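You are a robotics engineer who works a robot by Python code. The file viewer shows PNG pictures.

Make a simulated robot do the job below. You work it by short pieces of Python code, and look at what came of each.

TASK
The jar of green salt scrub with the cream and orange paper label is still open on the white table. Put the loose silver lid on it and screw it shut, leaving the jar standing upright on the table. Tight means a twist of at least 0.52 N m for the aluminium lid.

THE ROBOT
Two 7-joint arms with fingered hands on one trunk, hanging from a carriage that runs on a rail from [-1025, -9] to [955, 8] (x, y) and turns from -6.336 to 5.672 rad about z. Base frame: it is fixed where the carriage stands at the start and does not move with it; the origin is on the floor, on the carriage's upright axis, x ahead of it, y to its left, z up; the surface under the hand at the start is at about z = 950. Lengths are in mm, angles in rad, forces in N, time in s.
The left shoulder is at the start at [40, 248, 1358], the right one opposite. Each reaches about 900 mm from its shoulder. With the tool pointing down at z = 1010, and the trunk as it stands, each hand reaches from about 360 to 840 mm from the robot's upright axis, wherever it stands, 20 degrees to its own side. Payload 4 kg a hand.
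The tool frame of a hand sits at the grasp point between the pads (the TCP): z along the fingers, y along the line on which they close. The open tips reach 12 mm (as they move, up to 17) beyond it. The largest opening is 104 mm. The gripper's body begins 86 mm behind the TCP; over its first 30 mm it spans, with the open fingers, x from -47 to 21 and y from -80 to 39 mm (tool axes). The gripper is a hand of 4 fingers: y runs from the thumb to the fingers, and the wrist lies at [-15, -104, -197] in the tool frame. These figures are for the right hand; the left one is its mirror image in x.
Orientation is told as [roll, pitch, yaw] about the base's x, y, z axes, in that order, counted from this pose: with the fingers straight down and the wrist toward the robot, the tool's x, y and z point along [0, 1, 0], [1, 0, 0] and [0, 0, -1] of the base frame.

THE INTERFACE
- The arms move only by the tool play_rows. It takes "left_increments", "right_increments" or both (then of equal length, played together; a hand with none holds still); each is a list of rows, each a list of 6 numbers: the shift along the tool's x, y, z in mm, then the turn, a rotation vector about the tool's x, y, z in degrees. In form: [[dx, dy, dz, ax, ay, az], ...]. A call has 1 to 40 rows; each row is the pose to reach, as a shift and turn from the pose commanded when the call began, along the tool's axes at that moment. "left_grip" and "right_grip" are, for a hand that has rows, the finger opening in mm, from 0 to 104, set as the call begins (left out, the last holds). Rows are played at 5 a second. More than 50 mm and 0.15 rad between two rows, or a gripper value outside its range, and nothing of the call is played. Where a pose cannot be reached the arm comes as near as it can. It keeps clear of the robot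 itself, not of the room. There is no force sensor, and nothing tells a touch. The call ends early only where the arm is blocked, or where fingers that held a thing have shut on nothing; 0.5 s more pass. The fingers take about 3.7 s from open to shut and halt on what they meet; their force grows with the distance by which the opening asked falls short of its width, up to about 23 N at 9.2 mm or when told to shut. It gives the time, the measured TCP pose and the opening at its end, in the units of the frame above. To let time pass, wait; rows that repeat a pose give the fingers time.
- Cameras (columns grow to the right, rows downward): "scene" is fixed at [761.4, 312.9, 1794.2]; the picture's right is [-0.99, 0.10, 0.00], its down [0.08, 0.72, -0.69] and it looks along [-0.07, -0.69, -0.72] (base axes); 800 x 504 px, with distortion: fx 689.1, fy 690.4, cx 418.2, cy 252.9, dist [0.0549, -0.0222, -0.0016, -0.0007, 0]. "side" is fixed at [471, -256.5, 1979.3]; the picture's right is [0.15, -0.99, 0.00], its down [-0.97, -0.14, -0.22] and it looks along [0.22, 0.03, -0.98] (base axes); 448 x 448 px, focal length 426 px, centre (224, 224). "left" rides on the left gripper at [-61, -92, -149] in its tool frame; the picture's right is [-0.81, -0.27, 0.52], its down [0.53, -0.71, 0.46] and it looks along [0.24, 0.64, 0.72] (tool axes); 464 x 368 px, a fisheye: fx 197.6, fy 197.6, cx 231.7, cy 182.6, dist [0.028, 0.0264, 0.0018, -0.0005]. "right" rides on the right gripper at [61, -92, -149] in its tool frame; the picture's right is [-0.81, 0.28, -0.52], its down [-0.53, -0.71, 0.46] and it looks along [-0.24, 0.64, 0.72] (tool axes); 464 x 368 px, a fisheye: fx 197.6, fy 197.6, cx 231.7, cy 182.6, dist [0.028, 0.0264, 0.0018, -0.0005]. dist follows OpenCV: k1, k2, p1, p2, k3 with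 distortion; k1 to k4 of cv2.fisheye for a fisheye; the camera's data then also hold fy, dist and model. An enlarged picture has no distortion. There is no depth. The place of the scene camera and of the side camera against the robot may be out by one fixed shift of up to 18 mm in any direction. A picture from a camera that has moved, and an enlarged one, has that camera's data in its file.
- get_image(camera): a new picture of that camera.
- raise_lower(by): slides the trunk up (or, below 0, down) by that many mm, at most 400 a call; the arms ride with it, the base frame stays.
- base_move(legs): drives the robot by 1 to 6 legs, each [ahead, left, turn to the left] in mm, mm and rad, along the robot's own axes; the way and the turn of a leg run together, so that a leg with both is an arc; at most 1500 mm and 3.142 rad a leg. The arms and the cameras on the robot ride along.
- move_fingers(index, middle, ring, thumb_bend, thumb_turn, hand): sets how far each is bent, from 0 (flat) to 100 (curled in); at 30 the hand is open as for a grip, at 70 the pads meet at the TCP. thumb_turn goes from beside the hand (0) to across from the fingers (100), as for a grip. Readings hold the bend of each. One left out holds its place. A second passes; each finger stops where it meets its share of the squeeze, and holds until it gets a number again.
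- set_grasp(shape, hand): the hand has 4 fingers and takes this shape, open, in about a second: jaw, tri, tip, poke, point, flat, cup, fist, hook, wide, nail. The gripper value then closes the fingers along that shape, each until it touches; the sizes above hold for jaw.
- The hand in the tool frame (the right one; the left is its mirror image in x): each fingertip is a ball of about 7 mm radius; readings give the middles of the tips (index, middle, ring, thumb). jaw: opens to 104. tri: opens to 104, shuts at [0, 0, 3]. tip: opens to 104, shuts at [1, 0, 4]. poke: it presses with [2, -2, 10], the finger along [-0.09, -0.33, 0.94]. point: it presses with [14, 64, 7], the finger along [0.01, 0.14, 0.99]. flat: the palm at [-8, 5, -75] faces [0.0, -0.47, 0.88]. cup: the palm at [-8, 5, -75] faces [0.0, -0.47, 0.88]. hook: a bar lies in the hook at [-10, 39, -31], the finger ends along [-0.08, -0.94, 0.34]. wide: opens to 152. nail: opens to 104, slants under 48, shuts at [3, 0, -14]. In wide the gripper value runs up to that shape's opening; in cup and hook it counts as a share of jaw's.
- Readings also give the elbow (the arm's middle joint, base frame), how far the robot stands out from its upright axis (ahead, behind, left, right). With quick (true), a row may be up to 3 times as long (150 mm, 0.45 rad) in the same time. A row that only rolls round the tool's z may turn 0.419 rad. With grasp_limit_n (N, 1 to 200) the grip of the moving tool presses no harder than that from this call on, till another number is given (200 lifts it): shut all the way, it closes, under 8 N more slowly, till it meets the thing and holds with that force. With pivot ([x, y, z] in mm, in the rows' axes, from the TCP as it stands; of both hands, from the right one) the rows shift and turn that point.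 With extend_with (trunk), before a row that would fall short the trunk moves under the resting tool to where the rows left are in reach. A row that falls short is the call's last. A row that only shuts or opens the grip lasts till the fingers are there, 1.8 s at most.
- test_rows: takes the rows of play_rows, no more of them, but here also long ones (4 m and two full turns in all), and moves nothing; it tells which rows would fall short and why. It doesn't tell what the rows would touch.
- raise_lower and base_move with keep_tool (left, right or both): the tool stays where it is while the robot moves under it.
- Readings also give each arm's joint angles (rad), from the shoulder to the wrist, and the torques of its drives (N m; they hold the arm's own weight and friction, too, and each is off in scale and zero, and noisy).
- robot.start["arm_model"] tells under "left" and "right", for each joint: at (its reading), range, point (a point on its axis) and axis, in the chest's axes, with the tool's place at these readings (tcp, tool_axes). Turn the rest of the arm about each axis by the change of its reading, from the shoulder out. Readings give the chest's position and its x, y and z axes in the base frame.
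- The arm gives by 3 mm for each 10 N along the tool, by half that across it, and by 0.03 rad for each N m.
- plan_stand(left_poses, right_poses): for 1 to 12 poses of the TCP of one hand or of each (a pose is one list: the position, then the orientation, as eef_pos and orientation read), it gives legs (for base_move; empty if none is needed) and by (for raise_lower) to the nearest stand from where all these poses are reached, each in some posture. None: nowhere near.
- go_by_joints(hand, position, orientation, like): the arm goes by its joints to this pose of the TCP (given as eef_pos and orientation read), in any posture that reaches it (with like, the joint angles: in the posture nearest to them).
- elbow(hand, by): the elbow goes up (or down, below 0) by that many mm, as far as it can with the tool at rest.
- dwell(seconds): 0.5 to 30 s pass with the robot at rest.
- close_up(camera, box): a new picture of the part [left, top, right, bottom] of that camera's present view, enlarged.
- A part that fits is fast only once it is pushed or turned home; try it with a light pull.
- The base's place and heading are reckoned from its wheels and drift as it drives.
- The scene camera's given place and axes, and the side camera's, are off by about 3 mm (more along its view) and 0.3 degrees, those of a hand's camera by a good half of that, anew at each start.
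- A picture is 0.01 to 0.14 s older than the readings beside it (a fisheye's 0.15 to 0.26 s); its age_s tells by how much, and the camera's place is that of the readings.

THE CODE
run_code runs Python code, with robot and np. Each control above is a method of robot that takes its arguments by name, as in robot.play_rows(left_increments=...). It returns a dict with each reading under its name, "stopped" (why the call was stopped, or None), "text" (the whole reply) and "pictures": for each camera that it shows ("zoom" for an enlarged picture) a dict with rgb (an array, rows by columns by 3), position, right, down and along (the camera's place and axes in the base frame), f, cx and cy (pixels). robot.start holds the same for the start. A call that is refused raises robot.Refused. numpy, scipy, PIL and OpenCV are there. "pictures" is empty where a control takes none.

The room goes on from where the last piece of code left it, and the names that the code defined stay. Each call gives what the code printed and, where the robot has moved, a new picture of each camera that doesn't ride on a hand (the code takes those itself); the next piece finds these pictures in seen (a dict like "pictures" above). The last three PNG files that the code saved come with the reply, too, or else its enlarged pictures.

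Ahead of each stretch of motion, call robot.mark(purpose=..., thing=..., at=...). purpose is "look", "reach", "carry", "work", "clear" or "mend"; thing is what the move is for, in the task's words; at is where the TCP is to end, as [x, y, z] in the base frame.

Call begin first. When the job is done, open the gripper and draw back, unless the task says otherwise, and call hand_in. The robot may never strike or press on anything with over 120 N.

Request:
begin()

```text
The code runs in /workdir/runs/start0.
t: 0.0
left_eef_pos: [536.1, 62.8, 1244.9]
left_orientation: [0.0, 0.0, -0.001]
left_grip_width: 103.6
left_shape: jaw
left_bend: [30.0, 30.0, 30.0, 30.0, 97.0]
left_fingertips: [[-6.3, 58.8, 2.4], [11.0, 58.7, 4.5], [27.6, 60.0, 1.2], [-0.9, -59.0, 2.5]]
left_joint angles: [1.019, 0.284, -0.724, 1.934, 0.499, -1.993, 0.866]
left_joint torques: [16.52, -1.63, 6.72, 3.66, -0.6, 0.53, 0.13]
left_elbow: [321.3, 318.9, 1210.8]
right_eef_pos: [425.4, -464.6, 1206.0]
right_orientation: [0.002, 0.001, 0.001]
right_grip_width: 103.9
right_shape: jaw
right_bend: [30.0, 30.0, 30.0, 30.0, 97.0]
right_fingertips: [[5.6, 58.3, 3.0], [-11.3, 58.3, 4.0], [-28.0, 59.0, -0.9], [0.3, -59.0, 2.4]]
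right_joint angles: [0.035, 0.836, 0.571, 2.182, 0.99, -1.761, 0.131]
right_joint torques: [6.7, 12.9, 3.52, 3.87, -0.19, 0.57, -0.03]
right_elbow: [73.7, -500.9, 1152.3]
trunk travel left (down, up): [-560.0, 203.0]
robot x, y, heading: [0.5, 0.3, 0.003]
stands out: [611.0, 94.0, 393.0, 574.0]
chest position: [-0.6, 0.6, 1357.9]
chest axes: [[1.0, 0.0, 0.0], [0.0, 1.0, 0.0], [0.0, 0.0, 1.0]]
at 0 s; pictures: scene, side
```

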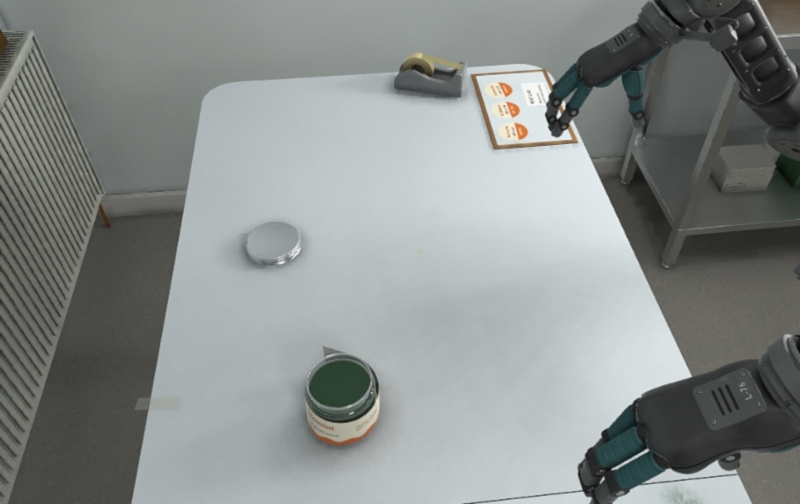

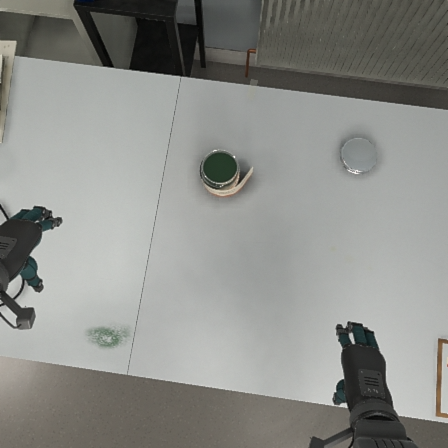

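```python
from PIL import Image
import cv2, json
print(robot.start.keys())
print(robot.start['arm_model'])
for k,v in robot.start['pictures'].items():
    print(k,{a:b for a,b in v.items() if a!='rgb'})
Z={}
for n,cam,box in [('jar_scene','scene',[283,335,403,455]),('lid_scene','scene',[223,195,323,295]),('jar_side','side',[185,133,265,213])]:
    r=robot.close_up(camera=cam,box=box)
    Z[n]=r['pictures']['zoom']
    print(n,{a:b for a,b in Z[n].items() if a!='rgb'},Z[n]['rgb'].shape)
    Image.fromarray(Z[n]['rgb']).save(n+'.png')
```

```text
dict_keys(['stopped', 'text', 't', 'left_eef_pos', 'left_orientation', 'left_grip_width', 'left_shape', 'left_bend', 'left_fingertips', 'left_joint angles', 'left_joint torques', 'left_elbow', 'right_eef_pos', 'right_orientation', 'right_grip_width', 'right_shape', 'right_bend', 'right_fingertips', 'right_joint angles', 'right_joint torques', 'right_elbow', 'trunk travel left (down, up)', 'robot x, y, heading', 'stands out', 'chest position', 'chest axes', 'pictures', 'arm_model'])
{'left': {'at': [1.01892, 0.28449, -0.72414, 1.93382, 0.50004, -1.99404, 0.86568], 'range': [[-1.15192, 2.96706], [-0.40143, 2.56563], [-2.56563, 2.56563], [0.03491, 2.51327], [-2.86234, 2.86234], [-2.00713, 2.00713], [-3.00197, 3.00197]], 'point': [[40.0, 176.5, 0.0], [40.0, 248.3, 0.0], [119.6, 275.6, -49.0], [322.2, 319.8, -146.6], [377.0, 242.8, -78.3], [430.7, 76.9, 85.2], [463.8, 76.9, 41.3]], 'axis': [[0.0, -1.0, 0.0], [0.5242, 0.0, 0.8516], [-0.8173, -0.2807, 0.5031], [-0.1682, -0.7189, -0.6744], [-0.2248, 0.6941, -0.6838], [-0.6078, -0.6484, -0.4584], [-0.6021, -0.0001, 0.7984]], 'slides': [False, False, False, False, False, False, False], 'tcp': [535.2, 61.9, -112.0], 'tool_axes': [[-0.0004, 1.0, -0.0002], [1.0, 0.0004, 0.0004], [0.0004, -0.0002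, -1.0]]}, 'right': {'at': [0.03473, 0.83514, 0.57037, 2.18219, 0.98995, -1.76051, 0.13177], 'range': [[-1.15192, 2.96706], [-0.40143, 2.56563], [-2.56563, 2.56563], [0.03491, 2.51327], [-2.86234, 2.86234], [-2.00713, 2.00713], [-3.00197, 3.00197]], 'point': [[40.0, -176.5, 0.0], [40.0, -248.3, 0.0], [42.3, -320.4, -65.3], [73.0, -500.0, -204.4], [162.9, -510.6, -130.9], [321.6, -479.8, 45.2], [354.7, -479.7, 1.3]], 'axis': [[0.0, -1.0, 0.0], [-0.9994, 0.0, -0.0348], [0.0233, -0.7414, -0.6706], [-0.5613, -0.5648, 0.6049], [0.6641, 0.1289, 0.7365], [0.105, -0.9913, 0.0788], [0.6017, 0.0002, -0.7987]], 'slides': [False, False, False, False, False, False, False], 'tcp': [426.1, -464.7, -152.1], 'tool_axes': [[-0.0001, 1.0, 0.0002], [1.0, 0.0001, -0.0001], [-0.0001, 0.0002, -1.0]]}}
scene {'position': array([ 761.4,  312.9, 1794.2]), 'right': array([-0.9945,  0.1048,  0.    ]), 'down': array([ 0.0758,  0.7194, -0.6904]), 'along': array([-0.0724, -0.6866, -0.7234]), 'f': 689.1, 'cx': 418.2, 'cy': 252.9, 'fy': 690.4, 'dist': array([ 0.0549, -0.0222, -0.0016, -0.0007,  0.    ]), 'model': 'radial', 'age_s': 0.023}
right {'position': array([ 334.7, -402.2, 1356. ]), 'right': array([ 0.2731, -0.8111,  0.5173]), 'down': array([-0.7129, -0.5316, -0.4573]), 'along': array([ 0.6459, -0.2439, -0.7234]), 'f': 197.6, 'cx': 231.7, 'cy': 182.6, 'fy': 197.6, 'dist': array([ 0.028 ,  0.0264,  0.0018, -0.0005]), 'model': 'fisheye', 'age_s': 0.208}
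left {'position': array([4.4390e+02, 4.0000e-01, 1.3955e+03]), 'right': array([-0.2768, -0.8103, -0.5166]), 'down': array([-0.7127,  0.5337, -0.4552]), 'along': array([ 0.6445,  0.2422, -0.7252]), 'f': 197.6, 'cx': 231.7, 'cy': 182.6, 'fy': 197.6, 'dist': array([ 0.028 ,  0.0264,  0.0018, -0.0005]), 'model': 'fisheye', 'age_s': 0.207}
side {'position': array([ 471. , -256.5, 1979.3]), 'right': array([ 0.1485, -0.9889,  0.    ]), 'down': array([-0.9652, -0.145 , -0.2176]), 'along': array([ 0.2152,  0.0323, -0.976 ]), 'f': 425.8, 'cx': 224.0, 'cy': 224.0, 'age_s': 0.043}
jar_scene {'position': array([ 761.4,  312.9, 1794.2]), 'right': array([-0.9945,  0.1048,  0.    ]), 'down': array([ 0.0758,  0.7194, -0.6904]), 'along': array([-0.0724, -0.6866, -0.7234]), 'f': 2921.0, 'cx': 717.6, 'cy': -346.8, 'age_s': 0.023} (506, 800, 3)
lid_scene {'position': array([ 761.4,  312.9, 1794.2]), 'right': array([-0.9945,  0.1048,  0.    ]), 'down': array([ 0.0758,  0.7194, -0.6904]), 'along': array([-0.0724, -0.6866, -0.7234]), 'f': 3497.0, 'cx': 1133.8, 'cy': 292.3, 'age_s': 0.023} (506, 800, 3)
jar_side {'position': array([ 471. , -256.5, 1979.3]), 'right': array([ 0.1485, -0.9889,  0.    ]), 'down': array([-0.9652, -0.145 , -0.2176]), 'along': array([ 0.2152,  0.0323, -0.976 ]), 'f': 2384.4, 'cx': 218.4, 'cy': 509.6, 'age_s': 0.043} (448, 448, 3)
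at 0 s; pictures: jar_scene.png, lid_scene.png, jar_side.png
```

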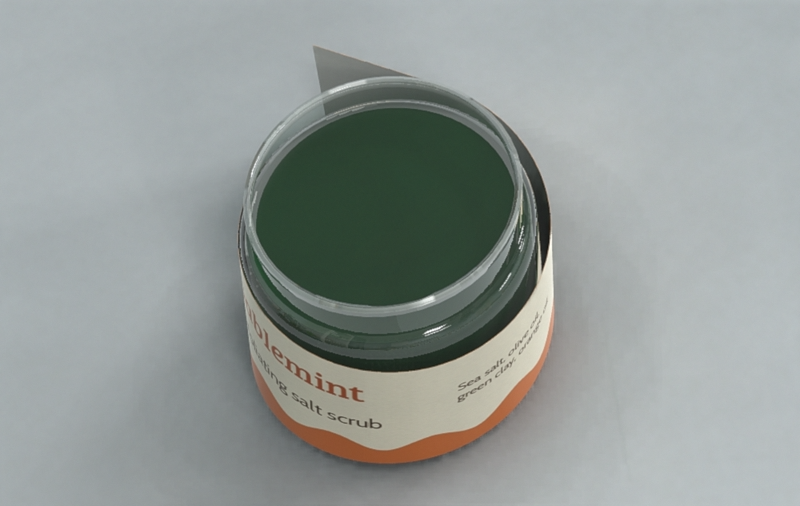

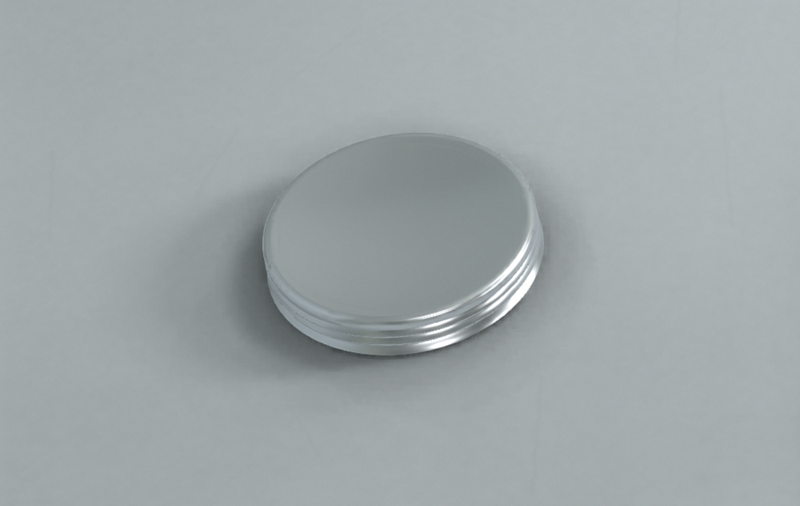

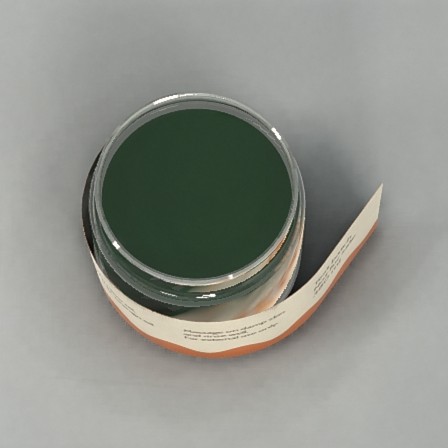

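```python
r=robot.close_up(camera='side',box=[320,117,396,193]); Z['lid_side']=r['pictures']['zoom']
Image.fromarray(Z['lid_side']['rgb']).save('lid_side.png')
print({a:b for a,b in Z['lid_side'].items() if a!='rgb'})
for c in ['left','right']:
    r=robot.get_image(camera=c); Z[c+'0']=r['pictures'][c]
    Image.fromarray(Z[c+'0']['rgb']).resize((928,736),Image.LANCZOS).save(c+'0.png')
```

```text
{'position': array([ 471. , -256.5, 1979.3]), 'right': array([ 0.1485, -0.9889,  0.    ]), 'down': array([-0.9652, -0.145 , -0.2176]), 'along': array([ 0.2152,  0.0323, -0.976 ]), 'f': 2509.9, 'cx': -565.9, 'cy': 630.7, 'age_s': 0.043}
at 0 s; pictures: lid_side.png, left0.png, right0.png
```

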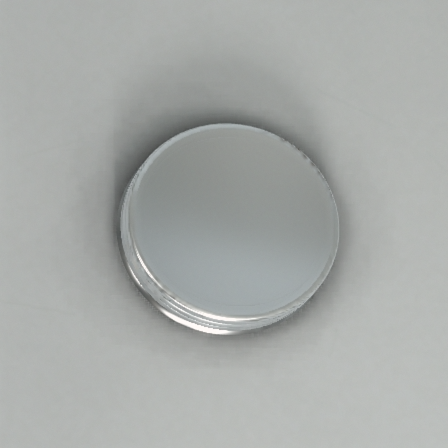

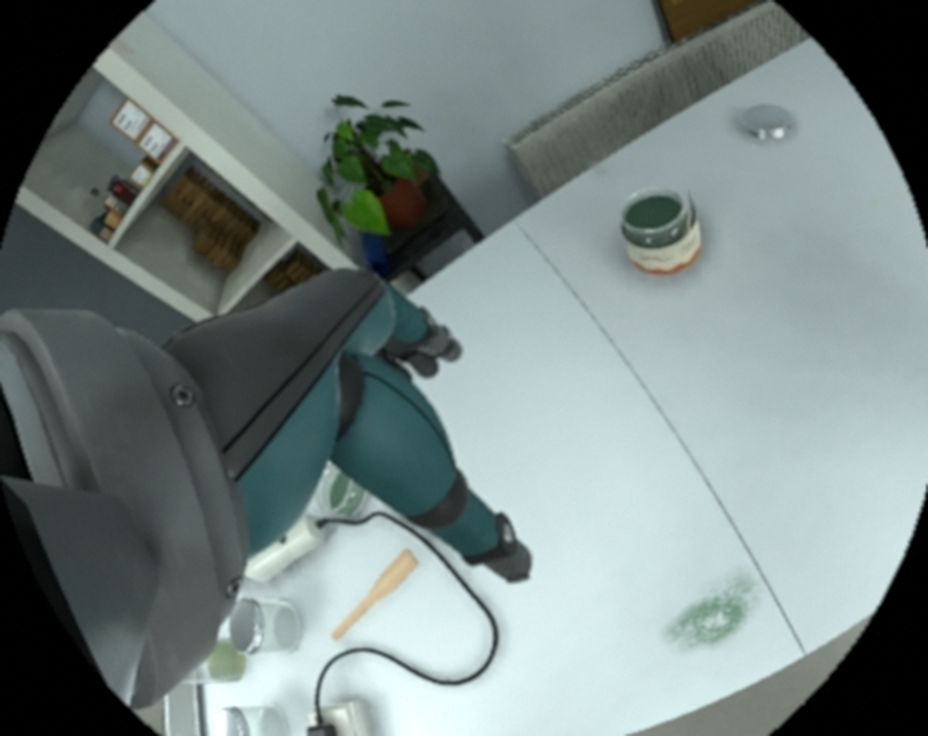

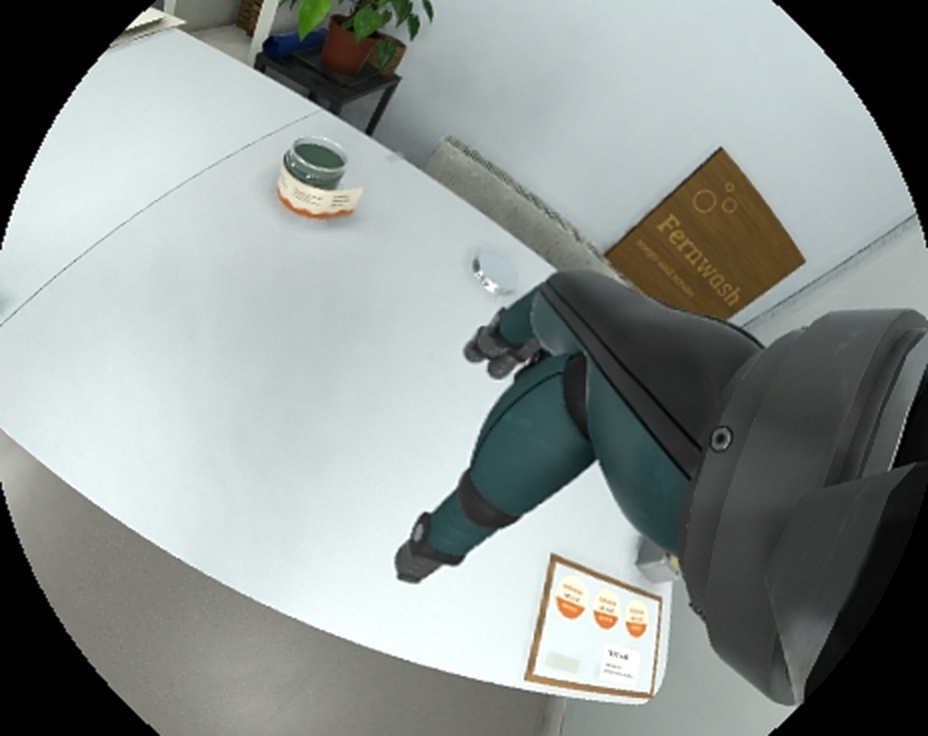

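```python
for n,cam,box in [('jar_left','left',[296,83,368,147]),('jar_right','right',[124,57,196,121]),('lid_right','right',[216,108,278,164])]:
    r=robot.close_up(camera=cam,box=box)
    Z[n]=r['pictures']['zoom']
    print(n,{a:b for a,b in Z[n].items() if a!='rgb'},Z[n]['rgb'].shape)
    im=Image.fromarray(Z[n]['rgb']); im.resize((im.width*2,im.height*2),Image.LANCZOS).save(n+'.png')
```

```text
jar_left {'position': array([4.4390e+02, 4.0000e-01, 1.3955e+03]), 'right': array([-0.2768, -0.8103, -0.5166]), 'down': array([-0.7127,  0.5337, -0.4552]), 'along': array([ 0.6445,  0.2422, -0.7252]), 'f': 860.5, 'cx': -292.4, 'cy': 589.0, 'age_s': 0.207} (464, 464, 3)
jar_right {'position': array([ 334.7, -402.2, 1356. ]), 'right': array([ 0.2731, -0.8111,  0.5173]), 'down': array([-0.7129, -0.5316, -0.4573]), 'along': array([ 0.6459, -0.2439, -0.7234]), 'f': 928.4, 'cx': 638.4, 'cy': 754.8, 'age_s': 0.208} (464, 464, 3)
lid_right {'position': array([ 334.7, -402.2, 1356. ]), 'right': array([ 0.2731, -0.8111,  0.5173]), 'down': array([-0.7129, -0.5316, -0.4573]), 'along': array([ 0.6459, -0.2439, -0.7234]), 'f': 1396.9, 'cx': 116.0, 'cy': 578.3, 'age_s': 0.208} (464, 464, 3)
at 0 s; pictures: jar_left.png, jar_right.png, lid_right.png
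```

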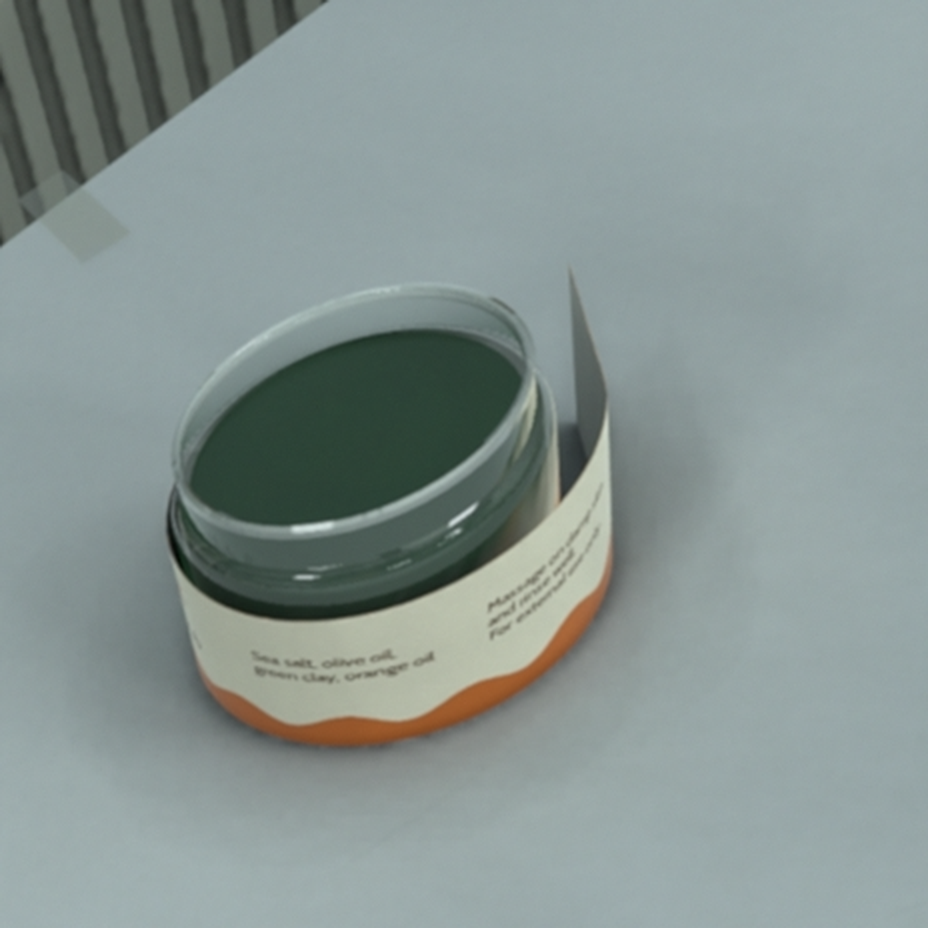

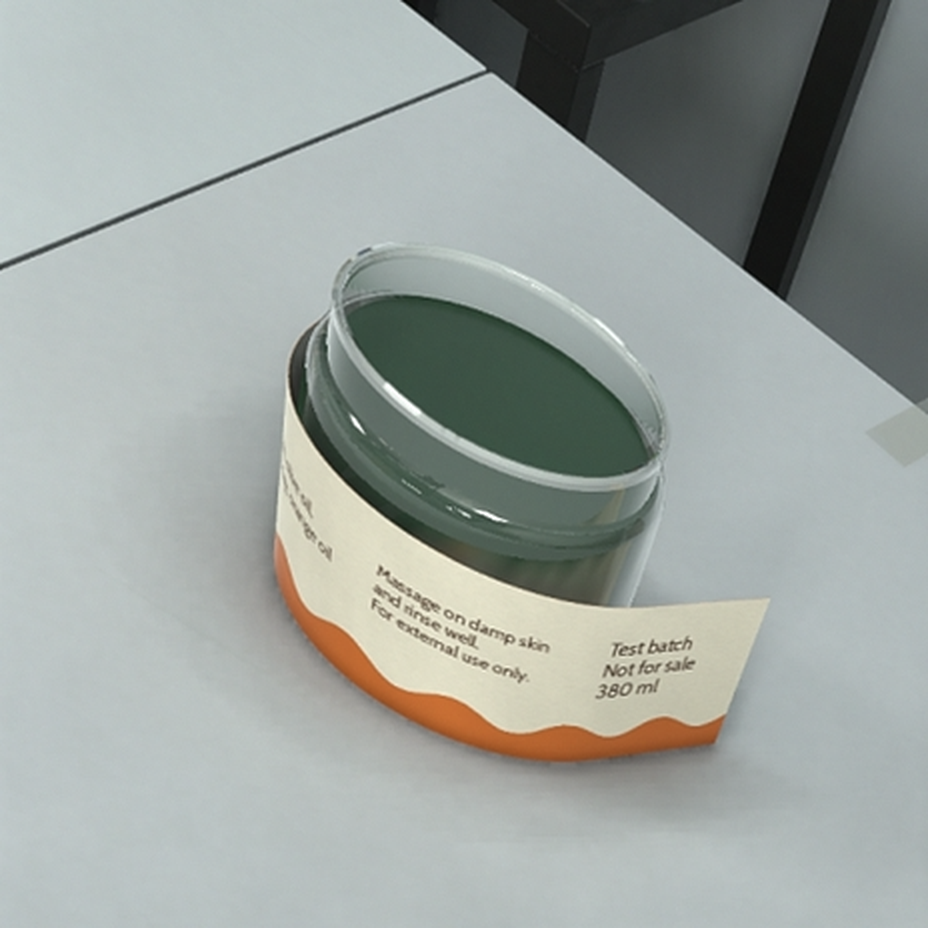

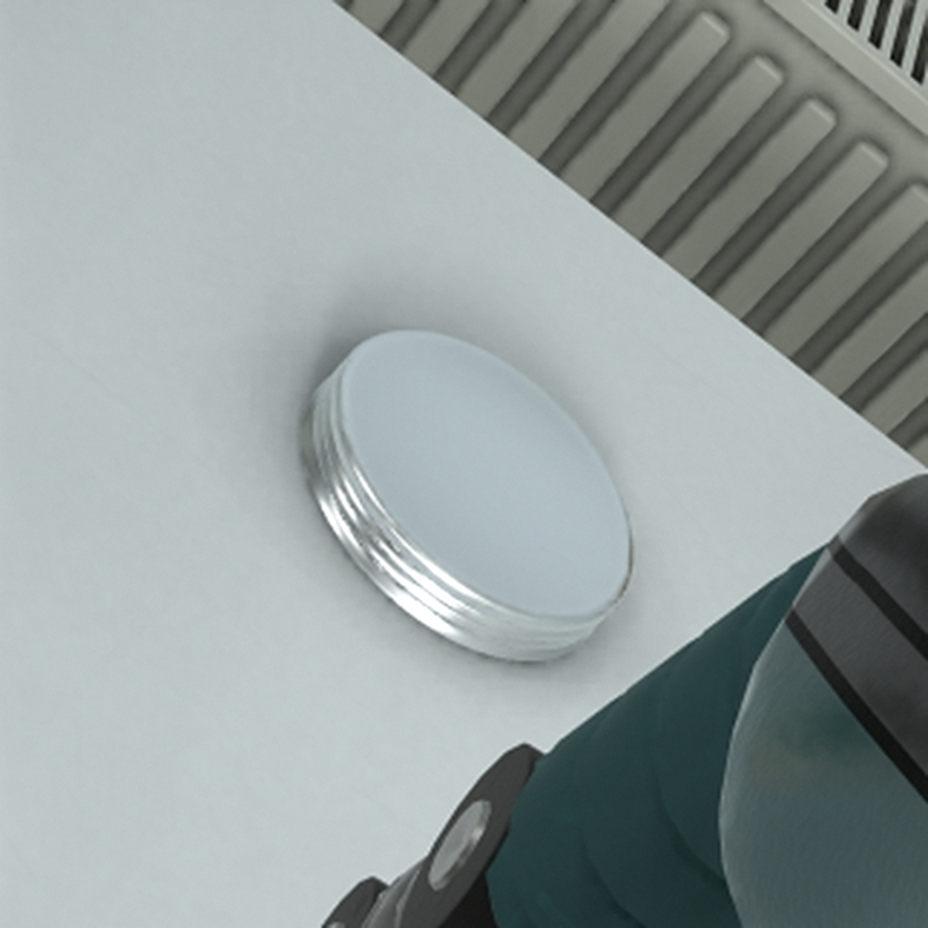

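```python
from scipy.optimize import least_squares
from scipy.spatial.transform import Rotation as Rot
def ray(c,u,v):
    d=c['along']+c['right']*(u-c['cx'])/c['f']+c['down']*(v-c['cy'])/c['f']
    return d/np.linalg.norm(d)
def proj(c,P,off=np.zeros(3)):
    P=np.atleast_2d(P)-(c['position']+off)
    x=P@c['right'];y=P@c['down'];z=P@c['along']
    if c.get('model')=='fisheye':
        r=np.hypot(x,y);th=np.arctan2(r,z);k=c['dist']
        td=th*(1+k[0]*th**2+k[1]*th**4+k[2]*th**6+k[3]*th**8)
        return np.c_[c['cx']+c['f']*td*x/r,c['cy']+c['f']*td*y/r]
    return np.c_[c['cx']+c['f']*x/z,c['cy']+c['f']*y/z]
def tri(obs):
    A=np.zeros((3,3));b=np.zeros(3)
    for c,u,v in obs:
        d=ray(c,u,v);M=np.eye(3)-np.outer(d,d);A+=M;b+=M@c['position']
    P=np.linalg.solve(A,b)
    res=[np.linalg.norm(np.cross(P-c['position'],ray(c,u,v))) for c,u,v in obs]
    return P.round(1),np.round(res,1)
def onz(c,u,v,z):
    d=ray(c,u,v);return c['position']+d*(z-c['position'][2])/d[2]
# label tip
o={'scene':(Z['jar_scene'],313,45.5),'side':(Z['jar_side'],383,183),'left':(Z['jar_left'],569/2,264/2),'right':(Z['jar_right'],770/2,598/2)}
print('tip hand',tri([o['left'],o['right']]),'fixed',tri([o['scene'],o['side']]))
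rim={'jar_scene':[(244,207),(300,110),(390,76),(460,93),(523,180),(500,256),(440,302),(380,313),(300,293),(259,254)],
'jar_side':[(97,190),(130,119),(198,93),(270,124),(298,187),(270,258),(198,285),(125,258)],
'jar_left':[(171/2,467/2),(220/2,368/2),(320/2,301/2),(420/2,283/2),(500/2,303/2),(538/2,365/2),(500/2,442/2),(400/2,511/2),(290/2,535/2),(200/2,512/2)],
'jar_right':[(330/2,297/2),(350/2,257/2),(400/2,243/2),(500/2,262/2),(600/2,321/2),(668/2,425/2),(650/2,472/2),(590/2,490/2),(500/2,470/2),(400/2,410/2),(345/2,345/2)]}
def circ(P):
    A=np.c_[2*P[:,0],2*P[:,1],np.ones(len(P))];s=np.linalg.lstsq(A,(P[:,:2]**2).sum(1),rcond=None)[0]
    r=np.sqrt(s[2]+s[0]**2+s[1]**2);return s[0],s[1],r,np.std(np.hypot(P[:,0]-s[0],P[:,1]-s[1]))
for n,p in rim.items():
    for z in (1010,1020,1030,1040):
        print(n,z,np.round(circ(np.array([onz(Z[n],u,v,z) for u,v in p])),1))
lidp={'lid_scene':[(264,240),(300,175),(360,141),(415,133),(480,148),(533,210),(500,277),(440,311),(380,321),(300,300)],
'lid_side':[(129,215),(160,148),(225,123),(300,152),(339,228),(310,292),(240,321),(165,290)],
'lid_right':[(338/2,400/2),(360/2,346/2),(410/2,330/2),(500/2,362/2),(590/2,447/2),(633/2,550/2),(610/2,608/2),(555/2,621/2),(470/2,590/2),(380/2,503/2)]}
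for n,p in lidp.items():
    for z in (955,965,975):
        print(n,z,np.round(circ(np.array([onz(Z[n],u,v,z) for u,v in p])),1))
```

```text
tip hand (array([ 835.1, -272.6, 1008.1]), array([0.2, 0.2])) fixed (array([ 836.5, -272.2, 1006.1]), array([2.4, 2.4]))
jar_scene 1010 [ 8.118e+02 -2.087e+02  4.380e+01  5.000e-01]
jar_scene 1020 [ 8.112e+02 -2.020e+02  4.320e+01  5.000e-01]
jar_scene 1030 [ 8.105e+02 -1.954e+02  4.270e+01  4.000e-01]
jar_scene 1040 [ 8.099e+02 -1.887e+02  4.210e+01  4.000e-01]
jar_side 1010 [ 8.228e+02 -1.946e+02  4.340e+01  3.000e-01]
jar_side 1020 [ 8.192e+02 -1.952e+02  4.300e+01  3.000e-01]
jar_side 1030 [ 8.156e+02 -1.959e+02  4.250e+01  3.000e-01]
jar_side 1040 [ 8.119e+02 -1.965e+02  4.210e+01  3.000e-01]
jar_left 1010 [ 8.361e+02 -2.089e+02  4.560e+01  6.000e-01]
jar_left 1020 [ 8.259e+02 -2.035e+02  4.440e+01  6.000e-01]
jar_left 1030 [ 8.157e+02 -1.980e+02  4.320e+01  6.000e-01]
jar_left 1040 [ 8.056e+02 -1.926e+02  4.210e+01  6.000e-01]
jar_right 1010 [ 847.8 -180.8   46.4    0.9]
jar_right 1020 [ 833.  -187.2   45.1    0.9]
jar_right 1030 [ 818.1 -193.6   43.7    0.9]
jar_right 1040 [ 803.3 -200.    42.4    0.9]
lid_scene 955 [ 9.212e+02 -5.410e+02  4.460e+01  4.000e-01]
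lid_scene 965 [ 9.193e+02 -5.308e+02  4.410e+01  4.000e-01]
lid_scene 975 [ 9.174e+02 -5.207e+02  4.360e+01  4.000e-01]
lid_side 955 [ 9.285e+02 -5.386e+02  4.520e+01  4.000e-01]
lid_side 965 [ 9.241e+02 -5.358e+02  4.480e+01  4.000e-01]
lid_side 975 [ 9.196e+02 -5.331e+02  4.430e+01  4.000e-01]
lid_right 955 [ 9.357e+02 -5.363e+02  4.540e+01  5.000e-01]
lid_right 965 [ 9.207e+02 -5.330e+02  4.430e+01  5.000e-01]
lid_right 975 [ 9.058e+02 -5.297e+02  4.320e+01  5.000e-01]
at 0 s; pictures: none, as the robot has not moved
```

```python
np.set_printoptions(suppress=True,linewidth=160)
print('tape corner',tri([(Z['jar_left'],85/2,263/2),(Z['jar_right'],865/2,433/2)]), tri([(Z['jar_left'],131/2,235/2),(Z['jar_right'],906/2,467/2)]))
def ring(c,r,z,n=180):
    a=np.linspace(0,2*np.pi,n);return np.c_[c[0]+r*np.cos(a),c[1]+r*np.sin(a),np.full(n,z)]
def overlay(c,rings,s=2):
    im=cv2.resize(c['rgb'],None,fx=s,fy=s,interpolation=cv2.INTER_CUBIC).copy()
    cols=[(255,0,0),(0,255,0),(0,0,255),(255,255,0),(255,0,255),(0,255,255)]
    for i,R in enumerate(rings):
        for u,v in proj(c,R): 
            if np.isfinite(u) and abs(u)<5000 and abs(v)<5000: cv2.circle(im,(int(round(u*s)),int(round(v*s))),1,cols[i%6],-1)
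    return im
J=np.array([814.3,-196]);
a=overlay(Z['jar_right'],[ring(J,43,1032),ring(J,43,1018),ring(J,47,1012),ring(J,47,952)])
b=overlay(Z['jar_left'],[ring(J,43,1032),ring(J,43,1018),ring(J,47,1012),ring(J,47,952)])
Image.fromarray(np.hstack([a,b])).save('o1.png')
L=np.array([919,-532.7])
a=overlay(Z['lid_right'],[ring(L,44.3,966),ring(L,44.8,950)]);
b=overlay(Z['jar_side'],[ring(J,43,1032),ring(J,47,1012),ring(J,47,952)]);b=np.pad(b,((0,32),(0,0),(0,0)))
Image.fromarray(np.hstack([a,b])).save('o2.png')
for u,v in [(383,183),(350,230),(320,275),(280,299),(240,315),(200,320),(160,316),(120,298),(95,270),(83,220),(90,170),(103,150)]:
    P=onz(Z['jar_side'],u,v,1007);d=P[:2]-J;print(P.round(),round(np.hypot(*d),1),round(np.degrees(np.arctan2(d[1],d[0]))))
print('table edges')
sd=robot.start['pictures']['side']
for u,v in [(0,356),(128,374),(330,404),(440,420),(15,57),(181,76),(447,109)]: print(onz(sd,u,v,950).round())
```

```text
tape corner (array([1036.3, -230.5,  953.1]), array([0.3, 0.3])) (array([1035.8, -248.8,  952.1]), array([0.8, 0.8]))
[ 839. -273. 1007.] 80.8 -73
[ 815. -262. 1007.] 65.9 -89
[ 793. -252. 1007.] 59.8 -111
[ 780. -237. 1007.] 53.0 -130
[ 771. -221. 1007.] 50.2 -150
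[ 766. -204. 1007.] 49.1 -170
[ 765. -187. 1007.] 49.9 170
[ 771. -169. 1007.] 51.4 148
[ 781. -157. 1007.] 51.4 130
[ 803. -148. 1007.] 49.5 103
[ 826. -147. 1007.] 50.1 77
[ 835. -151. 1007.] 49.5 65
table edges
[311. 244. 950.]
[316. -57. 950.]
[ 321. -522.  950.]
[ 324. -769.  950.]
[1073.  408.  950.]
[1083.  -48.  950.]
[1092. -757.  950.]
at 0 s; pictures: o1.png, o2.png
```

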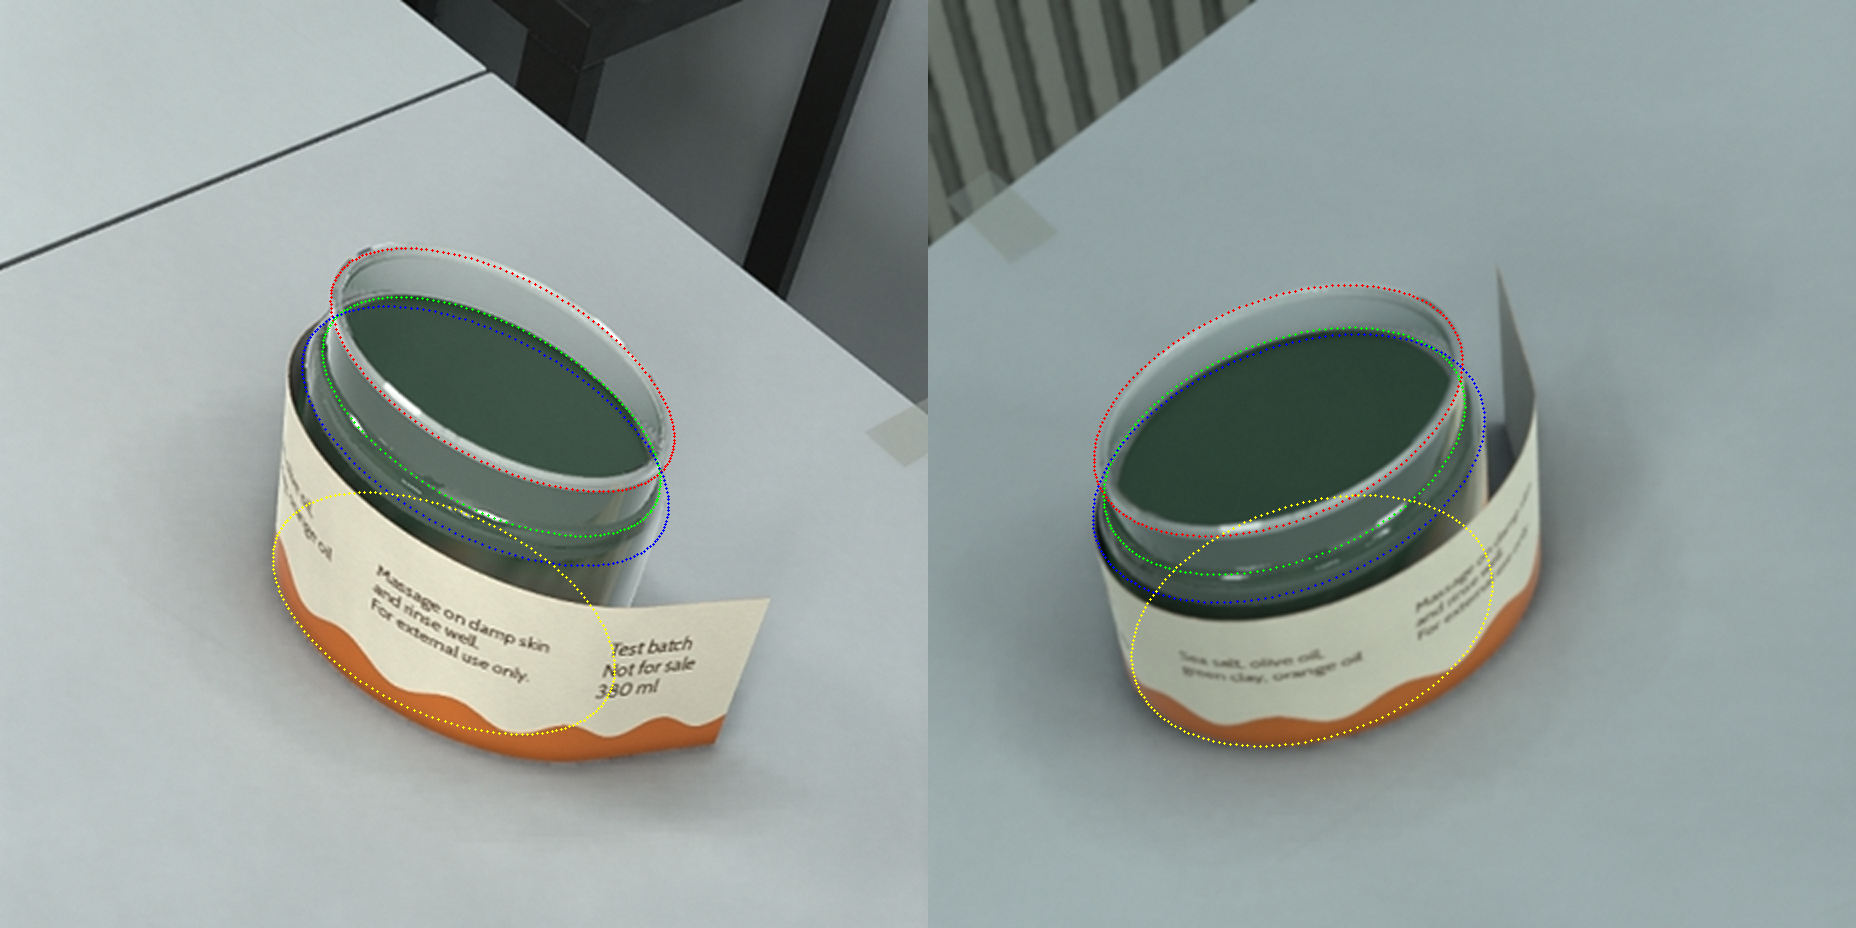

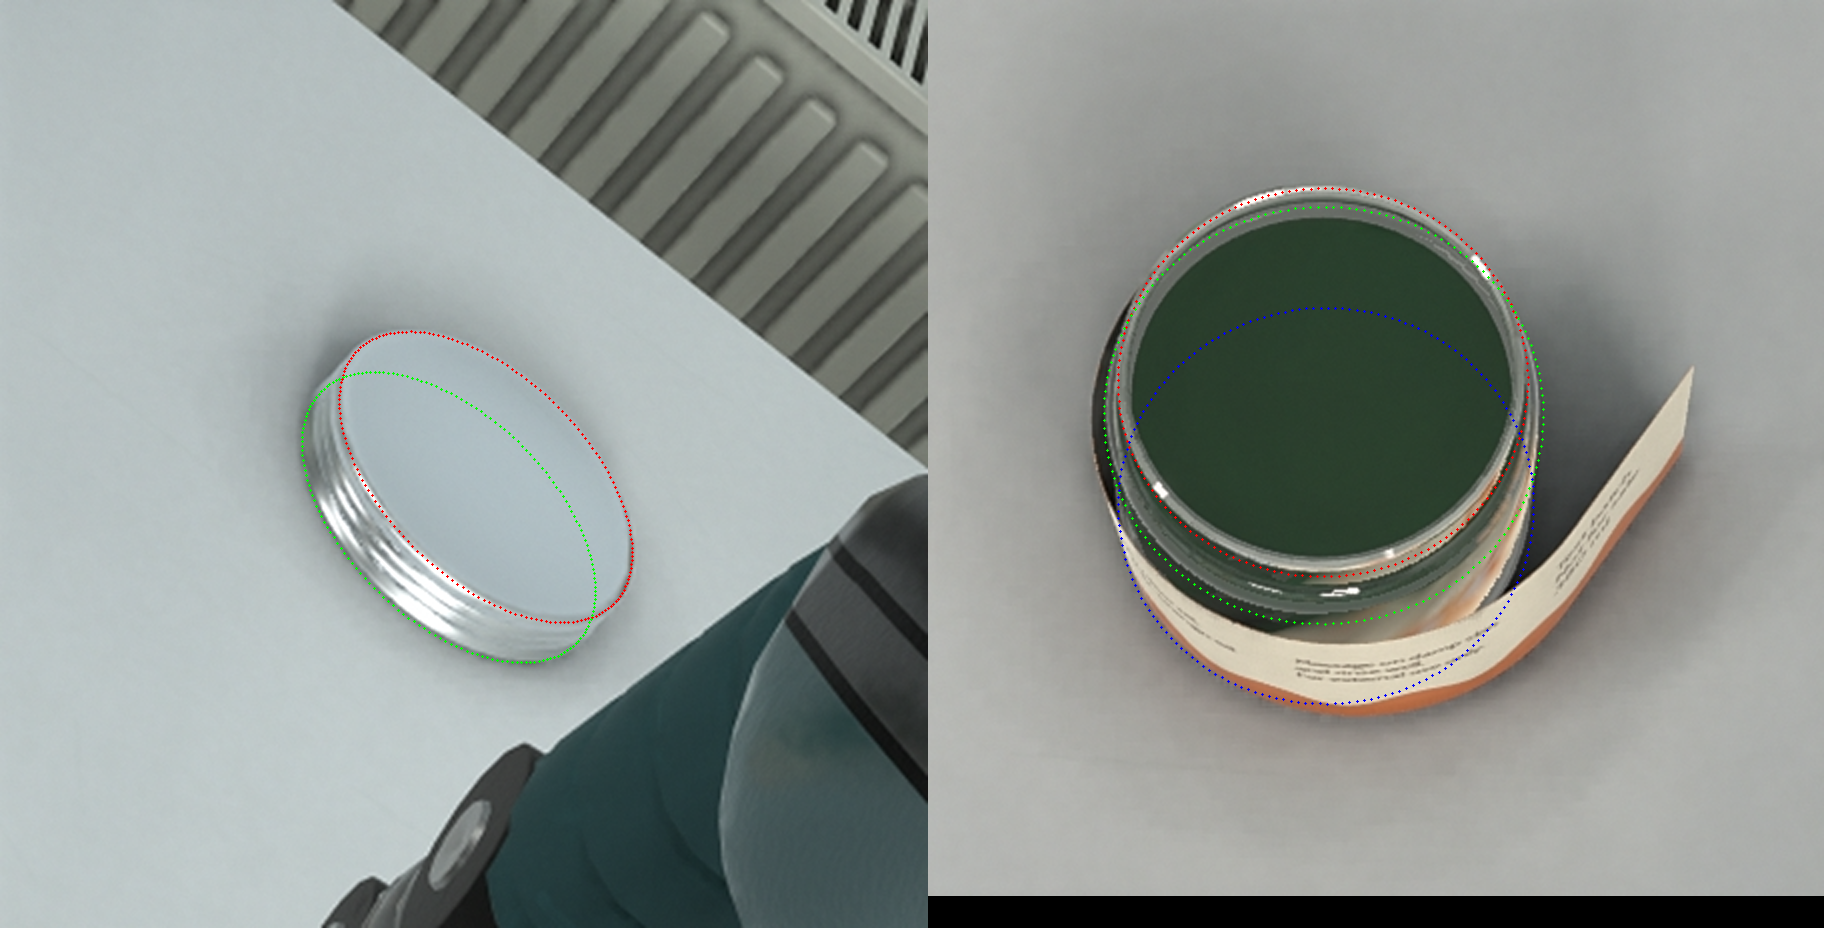

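```python
c=Z['jar_right'];d=ray(c,716/2,743/2);t=np.linalg.norm(np.array([835.1,-272.6])-c['position'][:2])/np.linalg.norm(d[:2]);print('label bottom',c['position']+t*d)
for u,v in [(243,207),(237,245),(247,290),(280,332),(330,362),(390,372),(450,360),(500,330),(540,278),(552,225),(540,170),(500,115),(420,78),(313,45)]:
    P=onz(Z['jar_scene'],u,v,1006);d=P[:2]-np.array([810.5,-195.0]);print(P.round(),round(np.hypot(*d),1),round(np.degrees(np.arctan2(d[1],d[0]))))
for n,cam,box in [('hR_scene','scene',[530,0,800,170]),('hL_scene','scene',[560,320,800,504]),('hR_side','side',[300,315,433,448])]:
    r=robot.close_up(camera=cam,box=box);Z[n]=r['pictures']['zoom']
    im=Image.fromarray(Z[n]['rgb']); im.resize((int(im.width*1.5),int(im.height*1.5)),Image.LANCZOS).save(n+'.png')
AM=robot.start['arm_model']
def fk(h,q):
    m=AM[h];R=np.eye(3);t=np.zeros(3);pts=[];axs=[]
    for i in range(7):
        p=np.array(m['point'][i]);a=np.array(m['axis'][i]);a=a/np.linalg.norm(a)
        pts.append(R@p+t);axs.append(R@a)
        th=q[i]-m['at'][i];K=np.array([[0,-a[2],a[1]],[a[2],0,-a[0]],[-a[1],a[0],0]])
        Ri=np.eye(3)+np.sin(th)*K+(1-np.cos(th))*K@K
        t=R@(p-Ri@p)+t;R=R@Ri
    return R@np.array(m['tcp'])+t,R@np.array(m['tool_axes']).T,np.array(pts),np.array(axs)
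R0=np.array([[0,1,0],[1,0,0],[0,0,-1.]]).T
def Rof(o): return Rot.from_euler('xyz',o).as_matrix()@R0
def oof(R): return Rot.from_matrix(R@R0.T).as_euler('xyz')
def Rz(a): return Rot.from_euler('z',a).as_matrix()
for h in ('left','right'):
    p,R,pts,axs=fk(h,np.zeros(7));print(h,p.round(),pts.round(),axs.round(2),R.round(2))
```

```text
label bottom [ 835.32597711 -273.47567813  952.79112858]
[ 857. -210. 1006.] 48.9 -18
[ 859. -197. 1006.] 48.2 -2
[ 856. -180. 1006.] 47.4 18
[ 845. -164. 1006.] 46.5 41
[ 830. -152. 1006.] 47.0 65
[ 812. -147. 1006.] 47.9 88
[ 794. -149. 1006.] 48.6 110
[ 779. -158. 1006.] 48.9 131
[ 765. -175. 1006.] 49.5 156
[ 760. -194. 1006.] 50.2 178
[ 763. -214. 1006.] 51.5 -158
[ 774. -237. 1006.] 55.3 -131
[ 800. -254. 1006.] 60.1 -100
[ 834. -271. 1006.] 79.8 -73
left [   5.  233. -896.] [[  40.  176.    0.]
 [  40.  248.    0.]
 [  40.  248.  -97.]
 [  71.  248. -324.]
 [  40.  248. -437.]
 [  40.  248. -676.]
 [  40.  248. -731.]] [[ 0. -1.  0.]
 [ 1.  0.  0.]
 [-0. -0.  1.]
 [-0. -1. -0.]
 [-0. -0.  1.]
 [-0. -1. -0.]
 [-0. -0.  1.]] [[-0.   0.8 -0.6]
 [ 1.   0.  -0. ]
 [ 0.  -0.6 -0.8]]
right [   5. -233. -896.] [[  40. -176.    0.]
 [  40. -248.    0.]
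 [  40. -248.  -97.]
 [  71. -248. -324.]
 [  40. -248. -437.]
 [  40. -248. -676.]
 [  40. -248. -731.]] [[ 0. -1.  0.]
 [-1.  0. -0.]
 [ 0. -0. -1.]
 [ 0. -1.  0.]
 [ 0.  0. -1.]
 [-0. -1. -0.]
 [-0. -0. -1.]] [[ 0.   0.8 -0.6]
 [ 1.  -0.  -0. ]
 [-0.  -0.6 -0.8]]
at 0 s; pictures: hR_scene.png, hL_scene.png, hR_side.png
```

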